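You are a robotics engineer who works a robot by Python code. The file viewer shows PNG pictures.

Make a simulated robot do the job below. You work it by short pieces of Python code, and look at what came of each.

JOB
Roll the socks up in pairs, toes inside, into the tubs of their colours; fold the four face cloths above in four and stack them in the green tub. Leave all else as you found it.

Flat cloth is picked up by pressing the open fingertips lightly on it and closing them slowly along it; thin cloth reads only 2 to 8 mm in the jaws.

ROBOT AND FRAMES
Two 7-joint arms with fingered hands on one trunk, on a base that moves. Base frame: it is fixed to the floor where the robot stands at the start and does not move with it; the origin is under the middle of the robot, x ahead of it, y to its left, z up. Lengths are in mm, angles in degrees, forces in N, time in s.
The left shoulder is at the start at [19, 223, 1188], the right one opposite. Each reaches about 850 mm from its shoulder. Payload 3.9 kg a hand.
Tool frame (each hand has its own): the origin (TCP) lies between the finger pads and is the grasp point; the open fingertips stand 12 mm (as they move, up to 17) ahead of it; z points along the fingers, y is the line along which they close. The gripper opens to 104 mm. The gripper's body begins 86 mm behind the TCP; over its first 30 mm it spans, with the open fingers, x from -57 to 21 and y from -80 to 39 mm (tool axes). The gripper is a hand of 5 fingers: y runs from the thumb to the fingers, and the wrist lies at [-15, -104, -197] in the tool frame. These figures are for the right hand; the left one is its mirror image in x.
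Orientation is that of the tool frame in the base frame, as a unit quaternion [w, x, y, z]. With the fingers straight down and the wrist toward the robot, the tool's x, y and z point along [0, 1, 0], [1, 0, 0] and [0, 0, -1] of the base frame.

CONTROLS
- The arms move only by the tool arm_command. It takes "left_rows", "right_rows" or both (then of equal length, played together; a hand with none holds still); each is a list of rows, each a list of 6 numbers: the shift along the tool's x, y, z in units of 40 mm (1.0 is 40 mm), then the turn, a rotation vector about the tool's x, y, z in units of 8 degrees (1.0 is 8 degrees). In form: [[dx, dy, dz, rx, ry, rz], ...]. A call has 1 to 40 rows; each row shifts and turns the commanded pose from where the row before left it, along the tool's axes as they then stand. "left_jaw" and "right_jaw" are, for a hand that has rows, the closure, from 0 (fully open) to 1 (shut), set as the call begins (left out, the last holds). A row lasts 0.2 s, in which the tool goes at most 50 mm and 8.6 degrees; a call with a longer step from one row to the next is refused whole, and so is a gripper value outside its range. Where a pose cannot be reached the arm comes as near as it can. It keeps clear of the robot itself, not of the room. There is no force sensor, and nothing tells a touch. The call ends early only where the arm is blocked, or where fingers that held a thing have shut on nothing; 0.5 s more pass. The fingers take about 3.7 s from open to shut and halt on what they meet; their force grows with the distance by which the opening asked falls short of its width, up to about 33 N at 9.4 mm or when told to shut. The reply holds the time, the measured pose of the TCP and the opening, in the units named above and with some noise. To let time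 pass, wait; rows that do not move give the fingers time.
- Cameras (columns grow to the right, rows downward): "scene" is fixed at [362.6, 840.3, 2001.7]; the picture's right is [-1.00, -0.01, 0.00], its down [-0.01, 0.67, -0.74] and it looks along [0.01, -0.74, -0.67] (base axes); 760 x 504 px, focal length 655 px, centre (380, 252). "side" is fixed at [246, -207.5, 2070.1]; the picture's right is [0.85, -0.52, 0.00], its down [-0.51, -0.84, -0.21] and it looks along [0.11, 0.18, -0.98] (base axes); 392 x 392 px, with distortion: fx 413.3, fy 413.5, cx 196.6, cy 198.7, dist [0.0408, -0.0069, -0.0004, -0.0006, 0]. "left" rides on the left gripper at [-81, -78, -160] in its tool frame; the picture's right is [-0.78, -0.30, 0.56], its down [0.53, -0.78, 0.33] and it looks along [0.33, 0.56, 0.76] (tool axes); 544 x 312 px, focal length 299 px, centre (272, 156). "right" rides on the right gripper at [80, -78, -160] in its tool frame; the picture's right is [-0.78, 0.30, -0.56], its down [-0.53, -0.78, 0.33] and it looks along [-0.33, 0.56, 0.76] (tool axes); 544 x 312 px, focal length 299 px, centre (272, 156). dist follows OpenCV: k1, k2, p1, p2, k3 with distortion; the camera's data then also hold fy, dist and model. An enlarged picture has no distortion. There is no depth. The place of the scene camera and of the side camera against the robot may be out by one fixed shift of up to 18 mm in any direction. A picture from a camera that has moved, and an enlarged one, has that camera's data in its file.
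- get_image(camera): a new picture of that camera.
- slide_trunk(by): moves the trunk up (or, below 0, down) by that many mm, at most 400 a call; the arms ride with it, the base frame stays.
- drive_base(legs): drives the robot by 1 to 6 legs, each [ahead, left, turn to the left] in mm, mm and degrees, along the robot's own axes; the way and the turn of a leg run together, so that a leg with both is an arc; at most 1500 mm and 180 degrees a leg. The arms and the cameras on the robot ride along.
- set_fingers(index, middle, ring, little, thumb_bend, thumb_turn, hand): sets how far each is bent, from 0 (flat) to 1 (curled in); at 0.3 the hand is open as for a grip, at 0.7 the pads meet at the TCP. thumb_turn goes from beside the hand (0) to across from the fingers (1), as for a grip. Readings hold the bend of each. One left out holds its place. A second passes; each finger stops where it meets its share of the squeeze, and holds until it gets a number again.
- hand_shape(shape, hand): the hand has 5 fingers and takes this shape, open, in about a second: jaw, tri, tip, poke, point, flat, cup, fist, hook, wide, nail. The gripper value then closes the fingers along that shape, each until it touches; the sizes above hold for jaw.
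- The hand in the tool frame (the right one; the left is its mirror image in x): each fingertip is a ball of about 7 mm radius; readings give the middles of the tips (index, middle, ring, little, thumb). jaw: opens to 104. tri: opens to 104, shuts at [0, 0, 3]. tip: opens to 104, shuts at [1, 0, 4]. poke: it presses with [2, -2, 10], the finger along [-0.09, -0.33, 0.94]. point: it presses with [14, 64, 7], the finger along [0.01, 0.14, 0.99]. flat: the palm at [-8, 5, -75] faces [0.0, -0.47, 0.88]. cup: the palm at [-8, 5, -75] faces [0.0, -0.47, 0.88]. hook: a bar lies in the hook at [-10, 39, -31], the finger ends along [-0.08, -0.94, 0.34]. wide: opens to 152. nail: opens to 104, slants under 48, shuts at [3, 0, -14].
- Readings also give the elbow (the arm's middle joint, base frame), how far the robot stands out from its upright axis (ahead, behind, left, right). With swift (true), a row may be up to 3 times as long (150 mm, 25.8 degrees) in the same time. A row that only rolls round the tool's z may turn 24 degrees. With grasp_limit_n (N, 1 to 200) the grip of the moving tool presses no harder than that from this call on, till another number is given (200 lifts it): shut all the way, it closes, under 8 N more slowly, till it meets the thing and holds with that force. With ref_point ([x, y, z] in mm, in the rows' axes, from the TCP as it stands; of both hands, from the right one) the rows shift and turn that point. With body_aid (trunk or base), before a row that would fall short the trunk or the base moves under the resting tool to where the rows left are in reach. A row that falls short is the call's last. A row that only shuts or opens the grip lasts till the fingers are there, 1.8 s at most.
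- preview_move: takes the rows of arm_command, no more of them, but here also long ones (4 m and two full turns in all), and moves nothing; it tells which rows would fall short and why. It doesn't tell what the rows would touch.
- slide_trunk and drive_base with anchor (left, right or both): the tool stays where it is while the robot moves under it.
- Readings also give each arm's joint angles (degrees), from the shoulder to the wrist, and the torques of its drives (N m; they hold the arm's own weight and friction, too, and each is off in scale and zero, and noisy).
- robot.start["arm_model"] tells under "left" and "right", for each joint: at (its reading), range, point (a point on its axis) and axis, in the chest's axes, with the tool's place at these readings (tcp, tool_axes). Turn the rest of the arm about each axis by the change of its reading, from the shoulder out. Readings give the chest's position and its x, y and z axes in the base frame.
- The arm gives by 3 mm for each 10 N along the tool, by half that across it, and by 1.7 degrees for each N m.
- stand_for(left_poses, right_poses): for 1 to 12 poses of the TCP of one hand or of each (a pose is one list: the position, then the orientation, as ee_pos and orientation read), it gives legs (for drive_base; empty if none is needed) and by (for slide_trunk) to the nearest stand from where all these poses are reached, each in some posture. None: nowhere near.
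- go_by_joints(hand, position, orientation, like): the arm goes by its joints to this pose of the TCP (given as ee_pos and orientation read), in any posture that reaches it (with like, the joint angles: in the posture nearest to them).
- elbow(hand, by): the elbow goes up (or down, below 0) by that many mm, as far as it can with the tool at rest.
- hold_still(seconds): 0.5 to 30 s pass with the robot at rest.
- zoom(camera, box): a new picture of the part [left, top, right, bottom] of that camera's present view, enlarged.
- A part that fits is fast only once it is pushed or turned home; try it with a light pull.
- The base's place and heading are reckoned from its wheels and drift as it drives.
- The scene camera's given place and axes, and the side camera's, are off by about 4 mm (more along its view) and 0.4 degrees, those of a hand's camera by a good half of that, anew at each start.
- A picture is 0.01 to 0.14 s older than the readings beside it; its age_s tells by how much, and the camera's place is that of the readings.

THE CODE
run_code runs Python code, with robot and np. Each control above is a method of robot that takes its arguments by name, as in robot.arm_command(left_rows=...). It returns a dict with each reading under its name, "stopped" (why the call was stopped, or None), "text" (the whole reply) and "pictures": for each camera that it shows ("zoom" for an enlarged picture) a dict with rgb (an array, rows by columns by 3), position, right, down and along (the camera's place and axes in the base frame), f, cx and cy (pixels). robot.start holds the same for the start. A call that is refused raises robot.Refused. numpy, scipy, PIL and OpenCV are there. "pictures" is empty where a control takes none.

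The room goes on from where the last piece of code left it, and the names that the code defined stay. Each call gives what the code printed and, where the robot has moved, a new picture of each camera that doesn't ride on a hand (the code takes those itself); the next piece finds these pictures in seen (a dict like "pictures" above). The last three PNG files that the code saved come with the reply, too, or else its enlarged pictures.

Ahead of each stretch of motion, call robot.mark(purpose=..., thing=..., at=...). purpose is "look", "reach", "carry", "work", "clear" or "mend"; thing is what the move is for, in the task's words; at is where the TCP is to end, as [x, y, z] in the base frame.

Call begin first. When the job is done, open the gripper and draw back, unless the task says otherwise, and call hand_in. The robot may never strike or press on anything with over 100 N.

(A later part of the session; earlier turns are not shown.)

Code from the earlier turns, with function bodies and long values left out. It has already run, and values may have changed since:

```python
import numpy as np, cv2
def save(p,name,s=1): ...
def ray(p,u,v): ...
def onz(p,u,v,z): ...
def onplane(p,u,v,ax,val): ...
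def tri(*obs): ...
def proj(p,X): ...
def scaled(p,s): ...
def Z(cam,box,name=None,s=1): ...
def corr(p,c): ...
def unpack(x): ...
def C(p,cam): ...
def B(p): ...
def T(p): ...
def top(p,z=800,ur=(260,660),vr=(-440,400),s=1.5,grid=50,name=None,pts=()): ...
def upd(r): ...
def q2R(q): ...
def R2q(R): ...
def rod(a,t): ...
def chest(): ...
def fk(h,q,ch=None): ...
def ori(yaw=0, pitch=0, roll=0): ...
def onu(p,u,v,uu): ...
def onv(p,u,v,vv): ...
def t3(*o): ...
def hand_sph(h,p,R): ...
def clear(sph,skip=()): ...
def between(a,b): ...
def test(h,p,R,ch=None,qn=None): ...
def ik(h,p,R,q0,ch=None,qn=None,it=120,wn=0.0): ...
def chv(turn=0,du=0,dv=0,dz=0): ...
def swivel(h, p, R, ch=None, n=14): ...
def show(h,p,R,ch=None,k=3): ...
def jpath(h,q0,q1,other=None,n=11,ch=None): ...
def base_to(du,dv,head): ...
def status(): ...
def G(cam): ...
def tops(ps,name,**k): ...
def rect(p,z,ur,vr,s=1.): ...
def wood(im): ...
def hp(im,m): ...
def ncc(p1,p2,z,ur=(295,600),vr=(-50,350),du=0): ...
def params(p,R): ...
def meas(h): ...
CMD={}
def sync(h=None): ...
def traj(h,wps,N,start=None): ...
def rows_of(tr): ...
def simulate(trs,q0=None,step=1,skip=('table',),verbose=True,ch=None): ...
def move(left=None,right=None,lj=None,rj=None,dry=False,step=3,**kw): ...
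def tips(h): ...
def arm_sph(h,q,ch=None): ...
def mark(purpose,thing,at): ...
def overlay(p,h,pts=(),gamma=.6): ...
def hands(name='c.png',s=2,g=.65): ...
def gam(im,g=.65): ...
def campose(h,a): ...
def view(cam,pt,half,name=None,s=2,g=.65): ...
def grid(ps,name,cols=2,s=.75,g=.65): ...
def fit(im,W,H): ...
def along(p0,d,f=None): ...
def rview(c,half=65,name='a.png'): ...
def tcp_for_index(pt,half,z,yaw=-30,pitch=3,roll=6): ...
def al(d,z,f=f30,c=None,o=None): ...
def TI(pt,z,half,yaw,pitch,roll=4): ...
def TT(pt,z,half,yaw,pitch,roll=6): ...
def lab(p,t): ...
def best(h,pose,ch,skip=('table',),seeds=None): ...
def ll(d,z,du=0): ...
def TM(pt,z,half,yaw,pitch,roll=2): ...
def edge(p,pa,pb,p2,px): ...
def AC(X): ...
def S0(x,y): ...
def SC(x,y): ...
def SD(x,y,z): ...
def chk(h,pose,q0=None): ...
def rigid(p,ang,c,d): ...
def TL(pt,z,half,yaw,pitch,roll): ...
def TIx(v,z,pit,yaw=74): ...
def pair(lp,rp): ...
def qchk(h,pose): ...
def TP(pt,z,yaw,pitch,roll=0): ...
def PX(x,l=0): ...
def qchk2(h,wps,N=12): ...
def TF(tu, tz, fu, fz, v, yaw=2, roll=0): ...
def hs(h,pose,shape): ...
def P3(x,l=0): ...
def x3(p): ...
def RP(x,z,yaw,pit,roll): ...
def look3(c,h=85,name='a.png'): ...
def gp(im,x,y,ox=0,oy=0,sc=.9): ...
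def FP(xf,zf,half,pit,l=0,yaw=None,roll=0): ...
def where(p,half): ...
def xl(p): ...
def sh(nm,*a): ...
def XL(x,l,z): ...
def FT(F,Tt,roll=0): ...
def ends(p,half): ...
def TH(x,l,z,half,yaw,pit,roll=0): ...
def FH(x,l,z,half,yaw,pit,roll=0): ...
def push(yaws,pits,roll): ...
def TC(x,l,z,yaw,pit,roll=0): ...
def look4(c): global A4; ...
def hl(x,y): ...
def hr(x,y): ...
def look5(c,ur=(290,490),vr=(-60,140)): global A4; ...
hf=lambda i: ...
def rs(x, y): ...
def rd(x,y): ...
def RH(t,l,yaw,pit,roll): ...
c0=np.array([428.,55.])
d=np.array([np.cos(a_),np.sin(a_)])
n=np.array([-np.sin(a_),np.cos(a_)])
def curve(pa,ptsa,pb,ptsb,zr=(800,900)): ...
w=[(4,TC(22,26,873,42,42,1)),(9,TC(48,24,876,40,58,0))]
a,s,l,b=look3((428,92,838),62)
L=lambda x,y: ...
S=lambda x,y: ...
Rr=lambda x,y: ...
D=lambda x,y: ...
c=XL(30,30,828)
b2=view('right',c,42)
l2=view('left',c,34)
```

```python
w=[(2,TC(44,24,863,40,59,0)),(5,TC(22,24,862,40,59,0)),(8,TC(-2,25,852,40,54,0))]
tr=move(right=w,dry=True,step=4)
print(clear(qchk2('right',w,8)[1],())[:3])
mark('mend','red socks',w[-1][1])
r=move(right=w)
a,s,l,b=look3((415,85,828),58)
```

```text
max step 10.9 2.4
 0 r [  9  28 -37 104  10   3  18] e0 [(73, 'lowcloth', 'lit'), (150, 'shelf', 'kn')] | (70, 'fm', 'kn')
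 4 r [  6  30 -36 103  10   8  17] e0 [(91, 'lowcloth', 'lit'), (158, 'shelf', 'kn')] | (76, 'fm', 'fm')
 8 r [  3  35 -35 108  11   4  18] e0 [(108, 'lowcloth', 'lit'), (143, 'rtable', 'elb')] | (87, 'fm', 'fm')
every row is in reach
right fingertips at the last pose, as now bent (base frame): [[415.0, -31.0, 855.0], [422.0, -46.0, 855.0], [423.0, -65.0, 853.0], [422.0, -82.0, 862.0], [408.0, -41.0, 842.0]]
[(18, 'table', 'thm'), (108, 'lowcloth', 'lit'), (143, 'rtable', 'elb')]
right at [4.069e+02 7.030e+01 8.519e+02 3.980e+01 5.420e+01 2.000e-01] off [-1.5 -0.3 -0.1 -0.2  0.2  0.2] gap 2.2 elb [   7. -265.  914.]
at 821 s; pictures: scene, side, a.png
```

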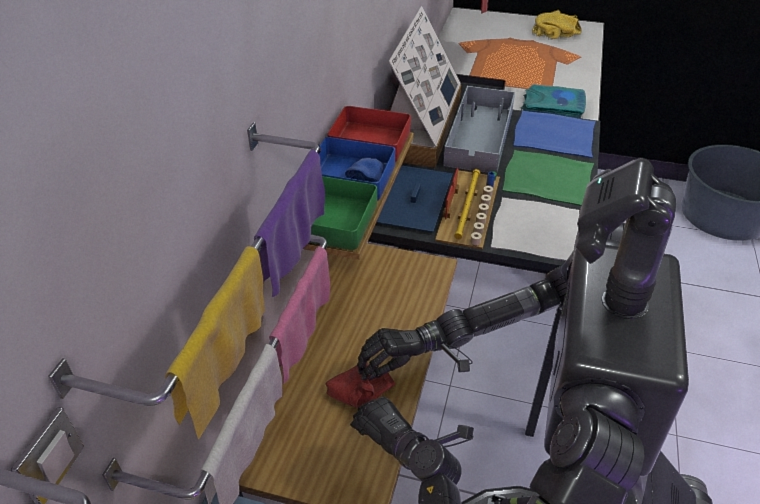

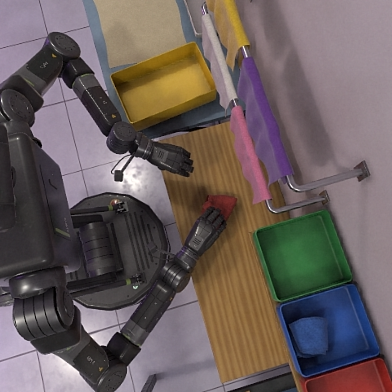

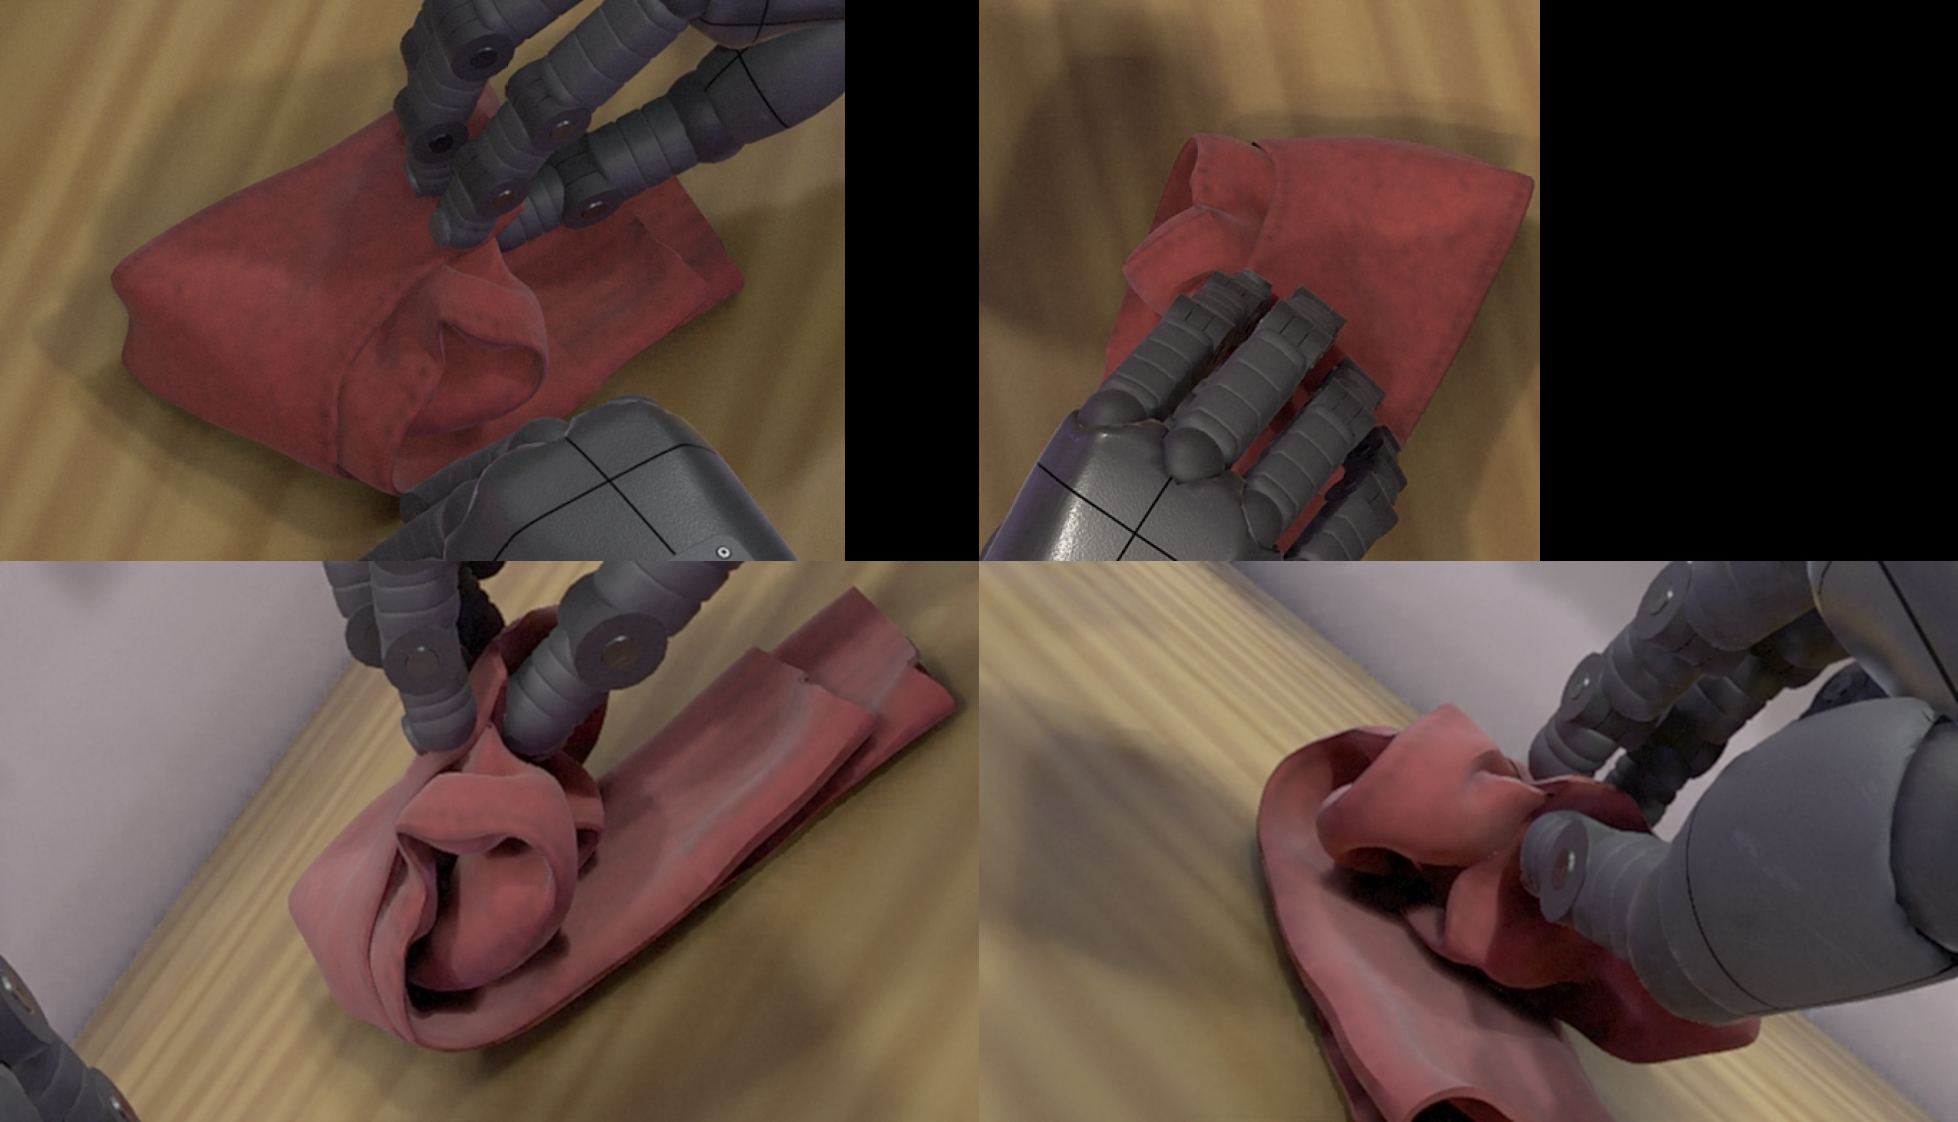

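```python
c=XL(8,22,820)
b2=view('right',c,36);l2=view('left',c,34)
grid([l2,b2],'a.png',cols=2,s=.9,g=.4)
L=lambda x,y:gp(l,x,y,0,562);S=lambda x,y:gp(a,x,y,0,0);Rr=lambda x,y:gp(b,x,y,979,562);D=lambda x,y:gp(s,x,y,979,0)
print('A tip near',xl(T(onz(*Rr(1403,908),808))))
sh('A near cuff',L(955,705),S(743,283))
sh('fold near',L(415,1040),D(1195,135))
sh('fold far',L(290,900),D(1533,178),S(112,275))
```

```text
A tip near [ 18.  32. 808.]
A near cuff [344.  47. 808.] [-63.  56. 808.] [1.9, 1.9]
fold near [409. 130. 822.] [ 42.  65. 822.] [0.1, 0.1]
fold far [492.  95. 824.] [ 73. -20. 824.] [2.8, 0.9, 3.3]
at 821 s; pictures: a.png
```

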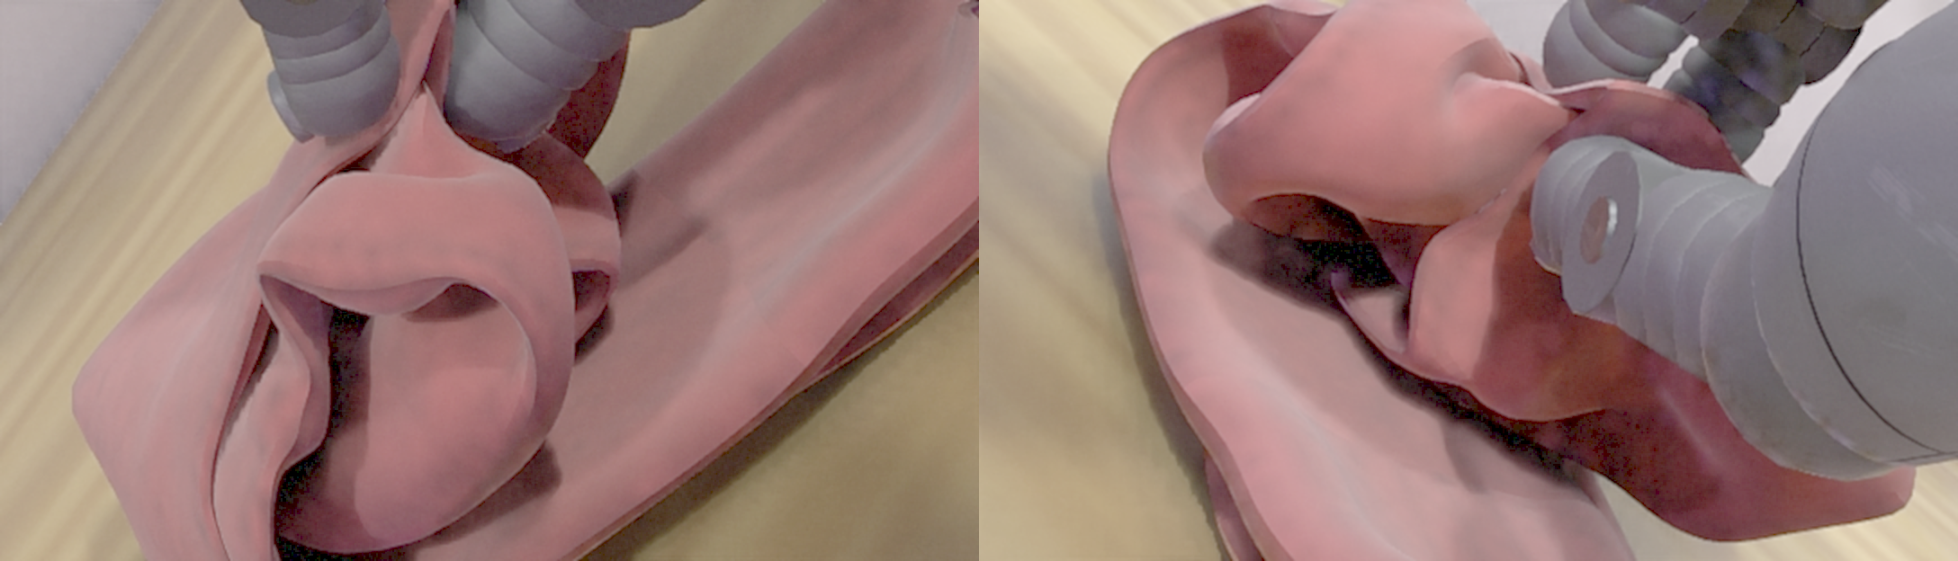

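```python
w=[(3,TC(-17,25,838,41,47,0)),(5,TC(-13,25,832,42,43,0)),(10,TC(16,24,832,43,41,0))]
print(ends(w[1][1],9))
print(clear(qchk2('right',w,10)[1],())[:3])
mark('mend','red socks',w[-1][1])
r=move(right=w)
a,s,l,b=look3((425,92,822),55)
```

```text
[array([ -4.,  24., 836.]), array([-17.,  25., 823.])]
[(12, 'table', 'thm'), (116, 'lowcloth', 'lit'), (138, 'rtable', 'elb')]
right at [ 4.200e+02  8.300e+01  8.316e+02  4.300e+01  4.110e+01 -2.000e-01] off [-1.4 -0.1 -0.4 -0.   0.1 -0.2] gap 2.2 elb [  62. -281.  935.]
at 824 s; pictures: scene, side, a.png
```

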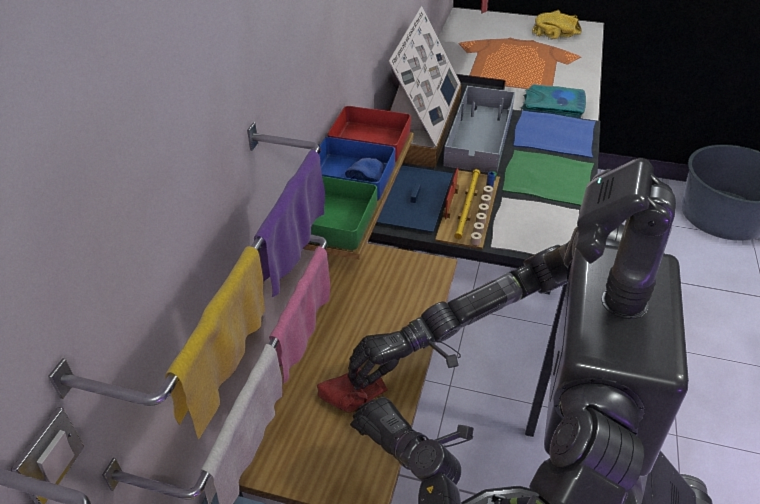

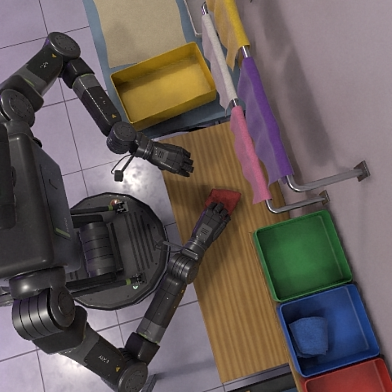

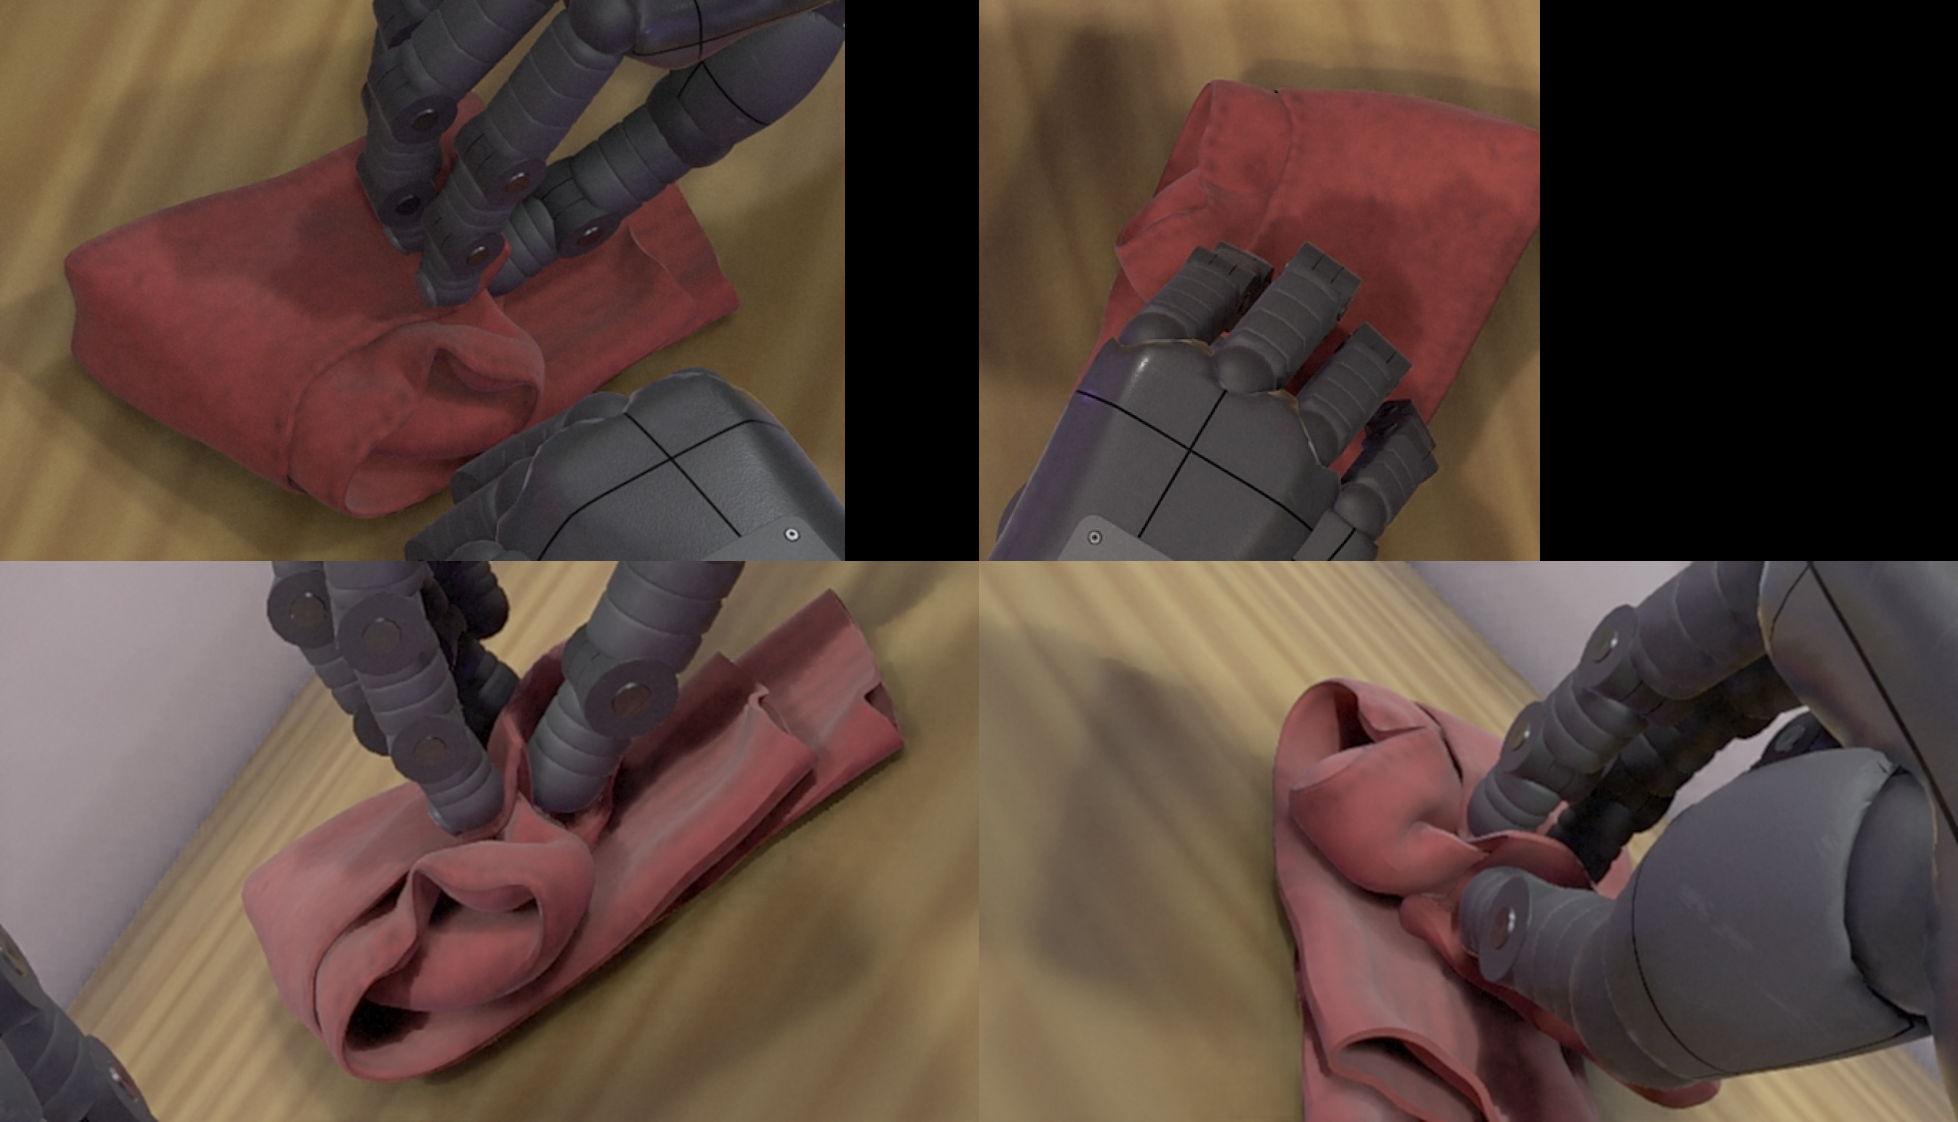

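```python
print(CMD, c0, d, n)
status()
a,s,l,b=look3(XL(0,24,815),100)
```

```text
{'left': array([362., 200., 874., -42.,  32.,   9.]), 'right': array([421.35948492,  83.06961987, 832.        ,  43.        ,
        41.        ,   0.        ])} [428.  55.] [0.68199836 0.7313537 ] [-0.7313537   0.68199836]
left tcp [362.5 200.3 873. ] gap 0.0 q [ 31  51 -69 130 -14 -42  57] elb [ 101.  602. 1000.] [(55, 'tray', 'fore'), (63, 'table', 'thm'), (112, 'lowcloth', 'lit')]
right tcp [420.   83.  831.6] gap 2.2 q [ 16  39 -46 108  16 -11  21] elb [  62. -281.  935.] [(12, 'table', 'thm'), (117, 'lowcloth', 'lit'), (139, 'rtable', 'elb')]
t 823.6 base [-31.3 136.6] -15.6 chest z 1189.4 stopped None
at 824 s; pictures: a.png
```

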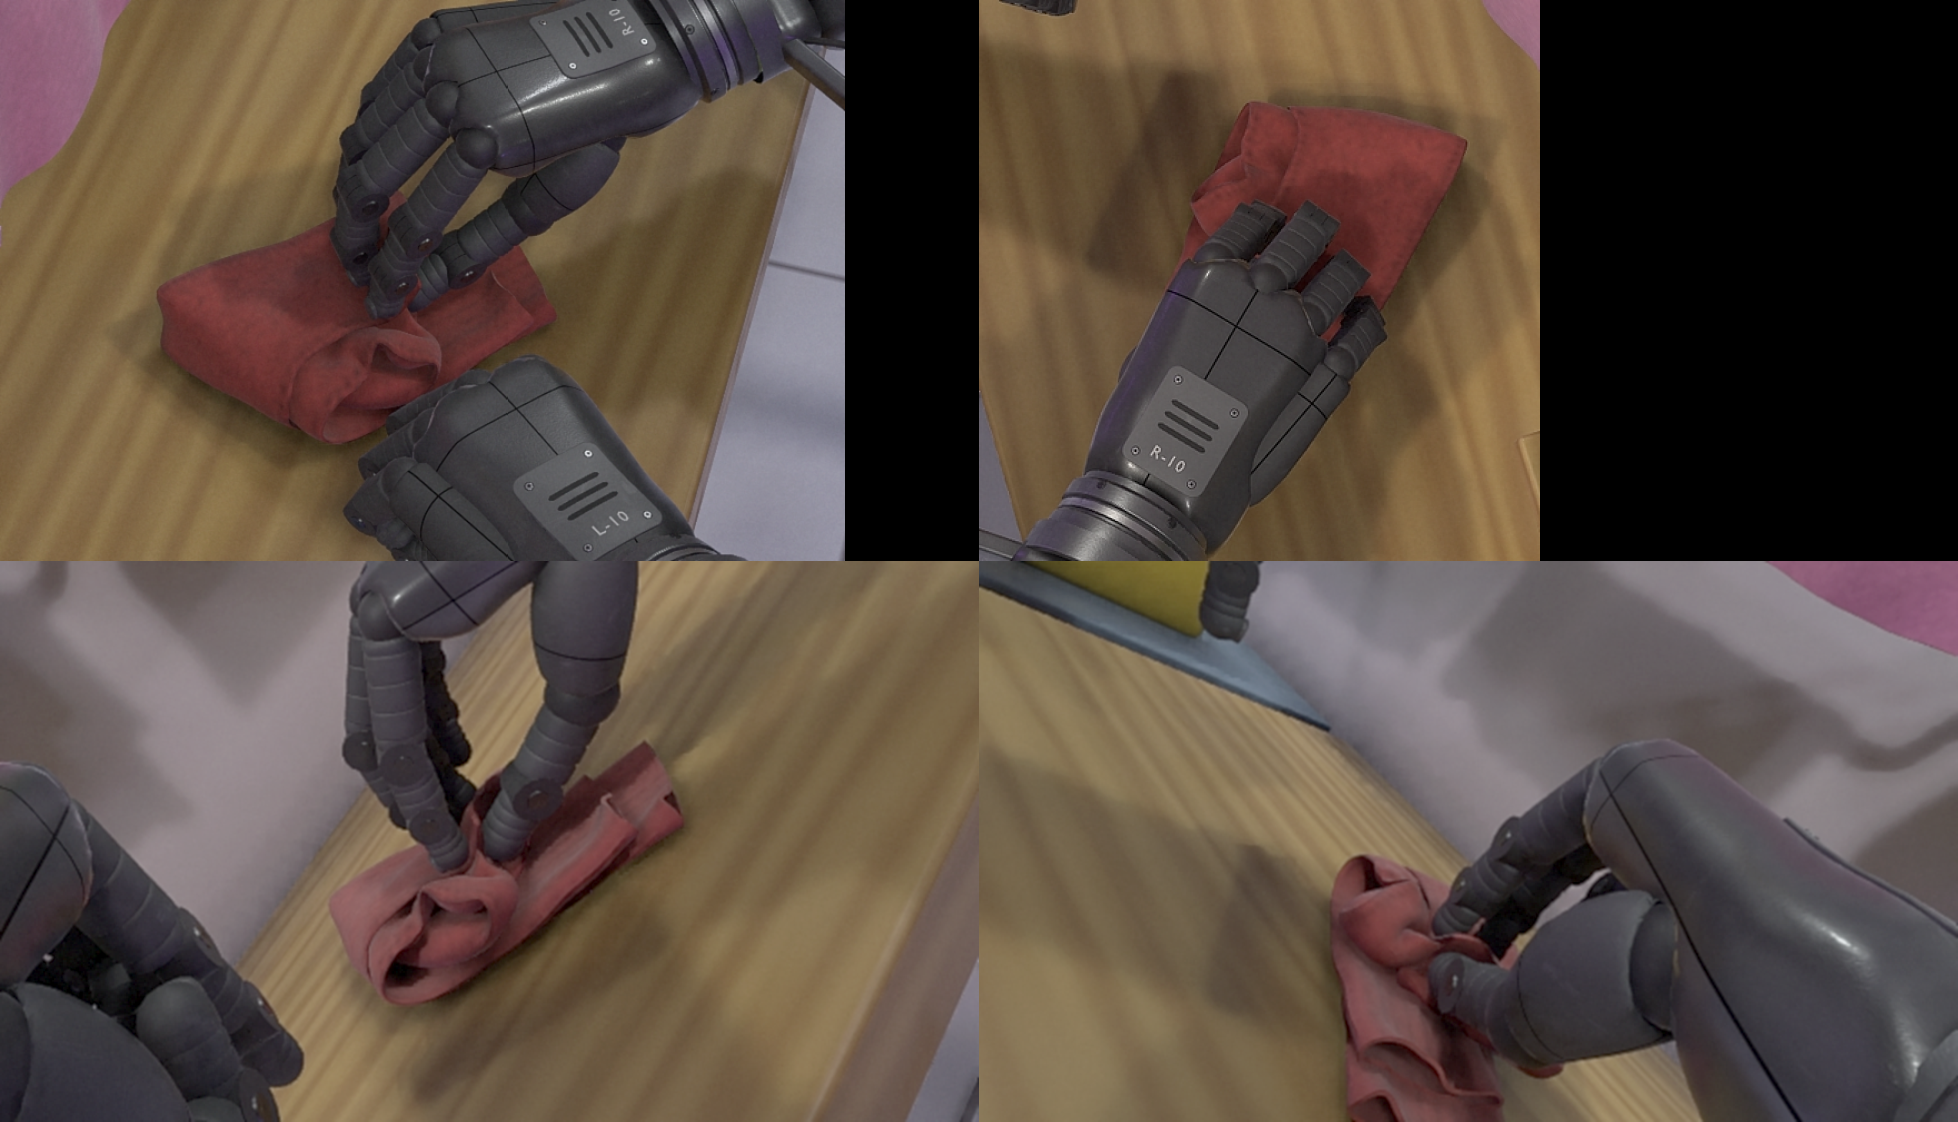

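```python
sh('cuffA near',S(555,315),L(683,825))
sh('cuffA far',S(525,247),L(645,741))
sh('cuffB near',S(530,318),L(637,838))
sh('fold far',S(160,290),D(1466,142),L(331,900))
sh('fold near',S(330,440),D(1252,102),L(395,1002))
sh('nose near',S(440,365),D(1192,200),L(515,905))
v1=view('left',XL(40,60,818),55,name='b.png',s=2,g=.55)
v2=view('scene',XL(40,60,818),55,name='c.png',s=2,g=.55)
```

```text
cuffA near [359.  65. 806.] [-40.  57. 806.] [1.6, 1.6]
cuffA far [374.  44. 822.] [-45.  32. 822.] [4.6, 4.6]
cuffB near [367.  73. 812.] [-28.  57. 812.] [1.2, 1.2]
fold far [507. 105. 825.] [ 90. -24. 825.] [3.3, 0.8, 2.8]
fold near [427. 146. 815.] [ 66.  63. 815.] [3.7, 1.7, 3.1]
nose near [391. 109. 822.] [ 14.  64. 822.] [2.0, 3.3, 5.0]
at 824 s; pictures: b.png, c.png
```

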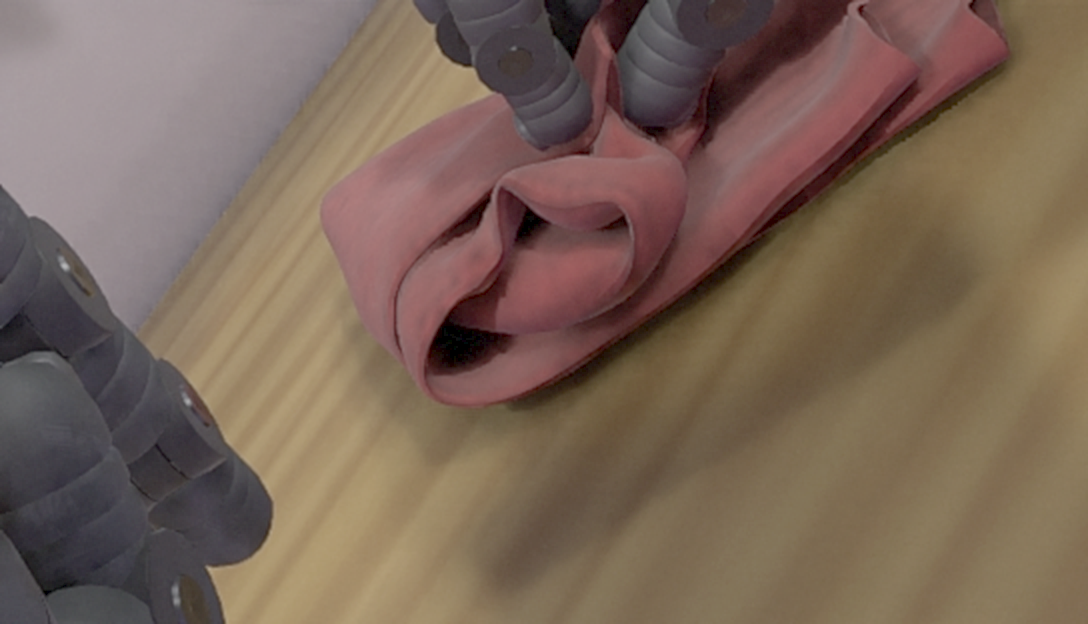

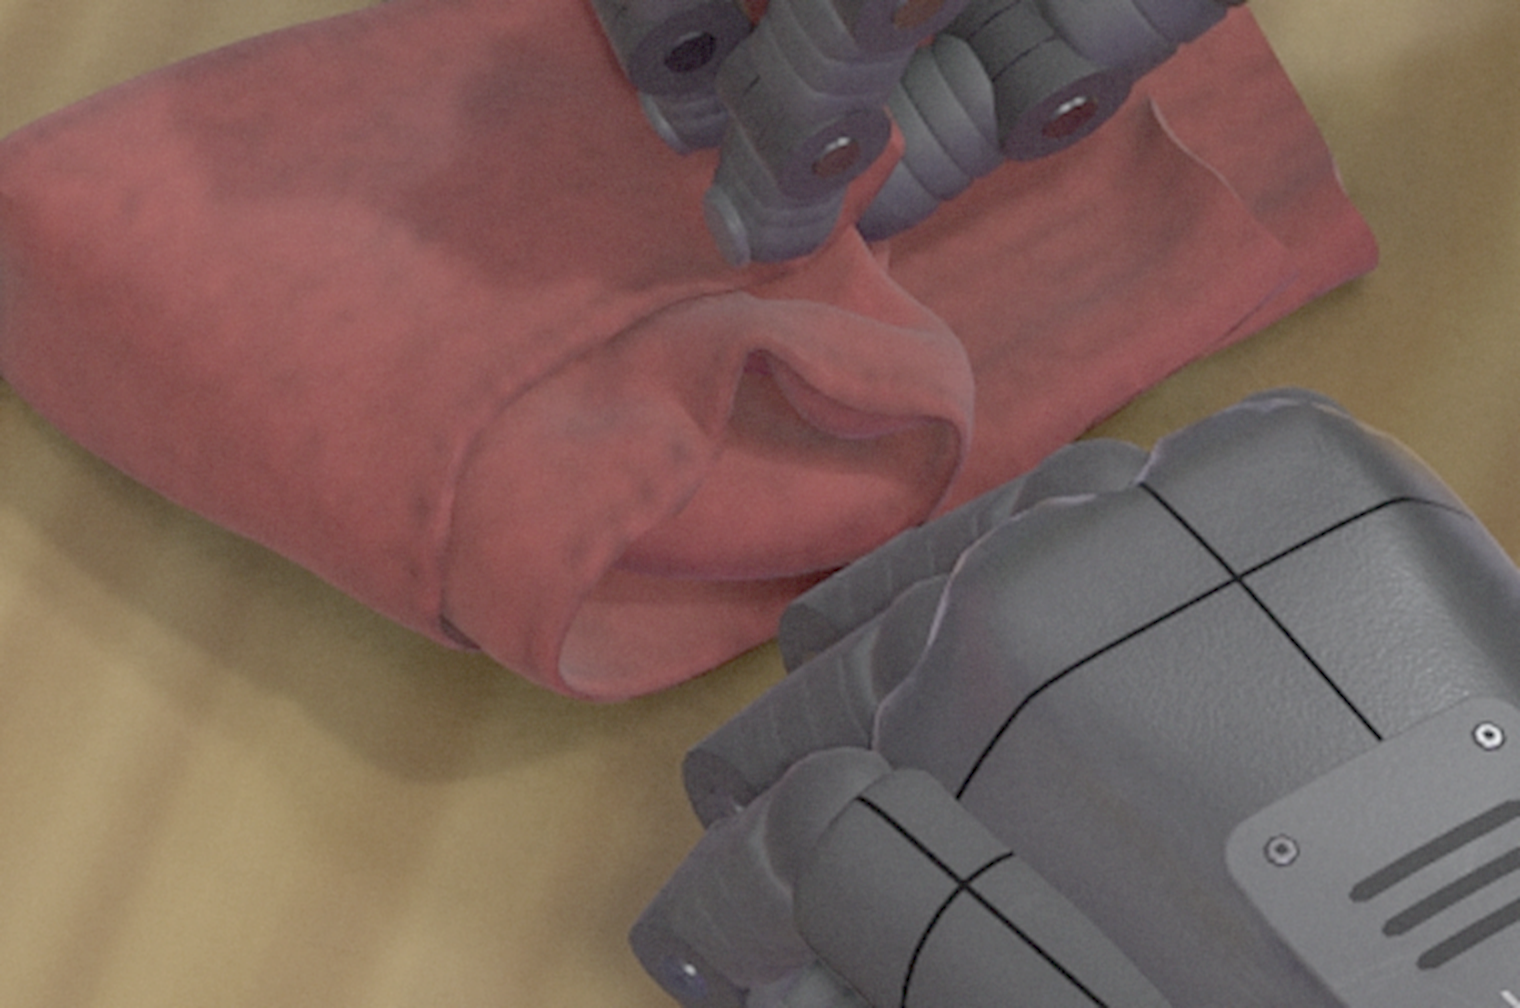

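```python
print([xl(p) for p in tips('right')])
print(ends(CMD['right'],8))
f0=ends(CMD['right'],8)[0]
def halfr(r): return 8+2.8*max(0,r-0.7)
W=[(2,FH(f0[0],f0[1],f0[2],halfr(2),43,32)),(4,FH(f0[0],f0[1],f0[2]+1,halfr(4),42,21)),(6,FH(f0[0]+1,f0[1],f0[2]+6,halfr(6),41,10)),(9,FH(f0[0]+14,f0[1]-1,f0[2]+22,halfr(9),40,3)),(13,TC(24,22,860,38,1,0)),(18,TC(30,22,858,37,0,0))]
for r,p in W: print(r,np.round(p,1),ends(p,min(59,halfr(r))))
_=move(right=W,dry=True)
```

```text
[array([ 23.,  30., 833.]), array([ 22.,  14., 834.]), array([ 14.,  -3., 832.]), array([  7., -17., 842.]), array([ 10.,  25., 823.])]
[array([ 24.,  23., 835.]), array([ 12.,  24., 824.])]
2 [419.   80.3 831.6  43.   32.    0. ] [array([ 24.,  23., 835.]), array([  4.,  24., 823.])]
4 [414.7  76.7 832.9  42.   21.    0. ] [array([ 24.,  23., 836.]), array([ -8.,  26., 824.])]
6 [410.8  73.8 840.3  41.   10.    0. ] [array([ 25.,  23., 841.]), array([-20.,  28., 833.])]
9 [413.8  77.6 858.7  40.    3.    0. ] [array([ 38.,  22., 857.]), array([-24.,  30., 854.])]
13 [428.3  87.6 860.   38.    1.    0. ] [array([ 66.,  15., 857.]), array([-18.,  29., 856.])]
18 [432.4  91.9 858.   37.    0.    0. ] [array([ 86.,  12., 855.]), array([-26.,  32., 855.])]
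max step 7.9 6.1
 0 r [ 16  39 -47 108  16 -11  21] e0 [(116, 'lowcloth', 'lit'), (138, 'rtable', 'elb')] | (83, 'fm', 'fm')
 3 r [ 27  42 -54 112  24 -31  23] e0 [(110, 'lowcloth', 'kn'), (142, 'shelf', 'heel')] | (79, 'fm', 'kn')
 6 r [ 38  39 -58 114  35 -54  23] e0 [(92, 'lowcloth', 'palm'), (99, 'shelf', 'wrist')] | (71, 'fm', 'kn')
 9 r [ 45  35 -58 112  40 -66  24] e0 [(69, 'lowcloth', 'palm'), (75, 'shelf', 'wrist')] | (66, 'fm', 'kn')
12 r [ 47  32 -59 109  40 -68  25] e0 [(58, 'lowcloth', 'palm'), (67, 'shelf', 'wrist')] | (67, 'fm', 'kn')
15 r [ 48  31 -59 107  40 -70  25] e0 [(54, 'lowcloth', 'palm'), (65, 'shelf', 'wrist')] | (67, 'fm', 'kn')
18 r [ 48  30 -59 107  40 -70  26] e0 [(53, 'lowcloth', 'palm'), (65, 'shelf', 'wrist')] | (68, 'fm', 'kn')
every row is in reach
right fingertips at the last pose, as now bent (base frame): [[444.0, -17.0, 854.0], [450.0, -33.0, 854.0], [451.0, -51.0, 858.0], [458.0, -64.0, 870.0], [430.0, -29.0, 855.0]]
at 824 s; pictures: scene, side
```

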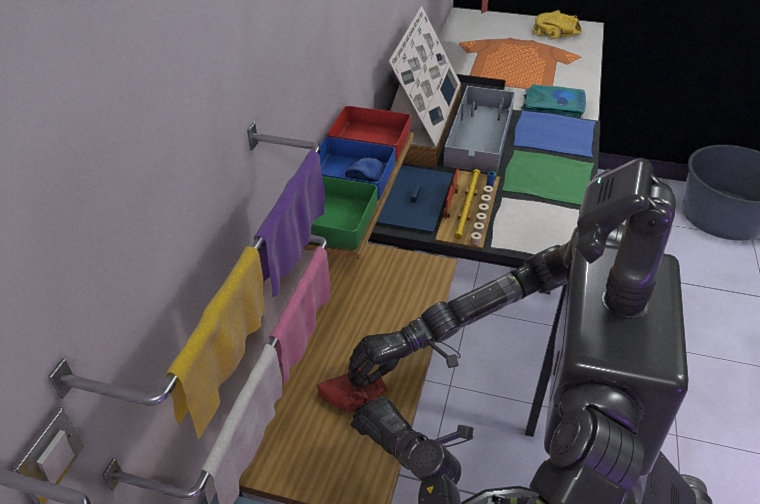

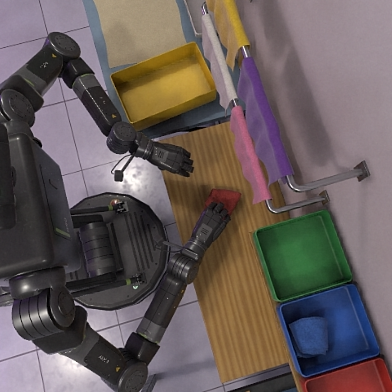

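```python
mark('reach','red sock roll',W[-1][1])
r=move(right=W,rj=0.03,grasp_limit_n=5)
a,s,l,b=look3(XL(25,24,815),90)
```

```text
right at [4.308e+02 9.230e+01 8.578e+02 3.710e+01 0.000e+00 2.000e-01] off [-1.6  0.4 -0.2  0.1  0.   0.2] gap 100.8 elb [ 203. -237.  993.]
at 828 s; pictures: scene, side, a.png
```

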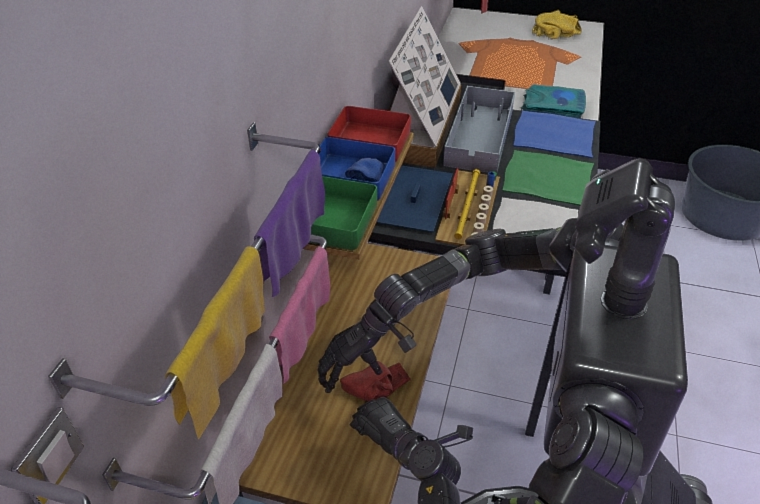

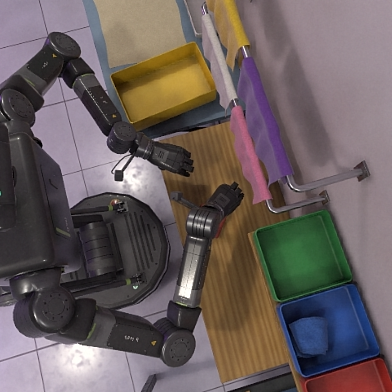

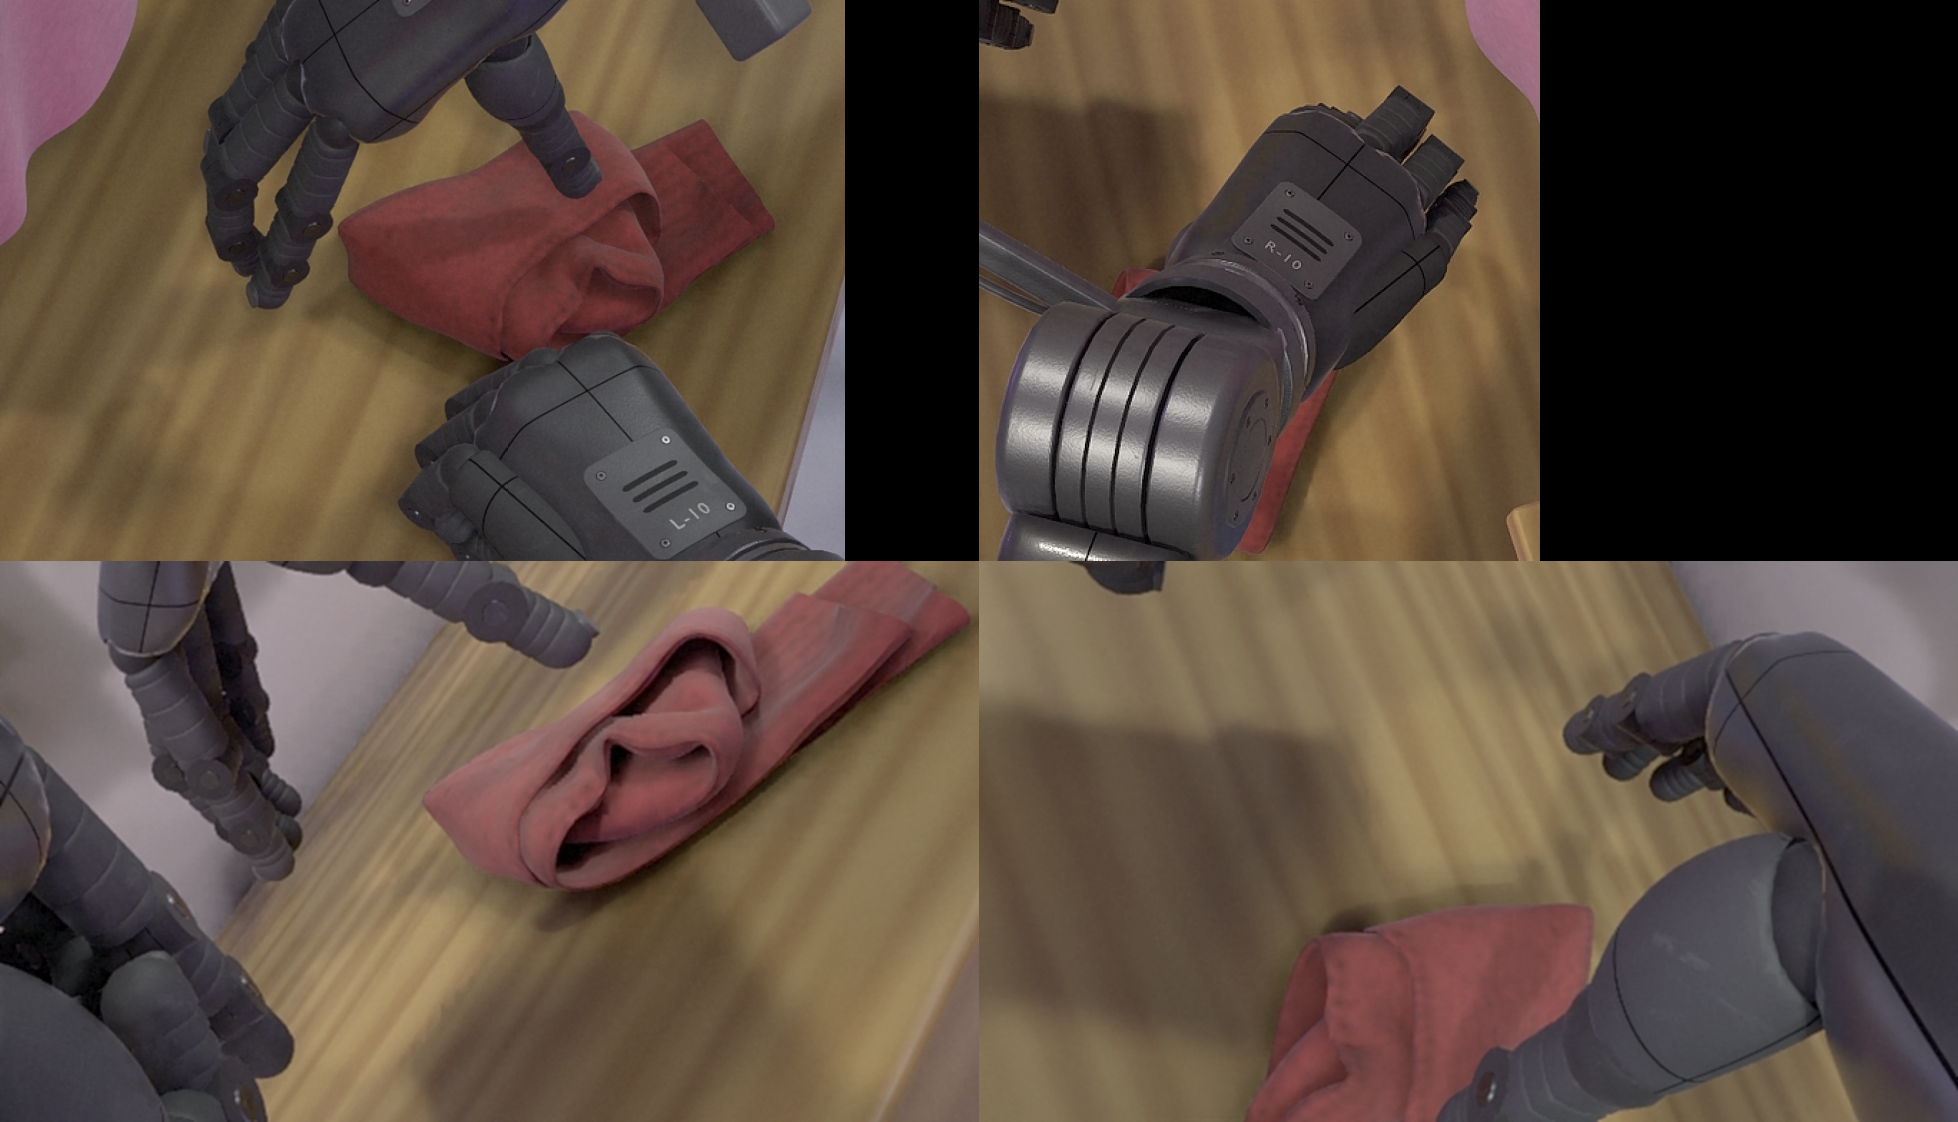

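```python
a,s,l,b=look3(XL(-25,28,815),80)
```

```text
at 828 s; pictures: a.png
```

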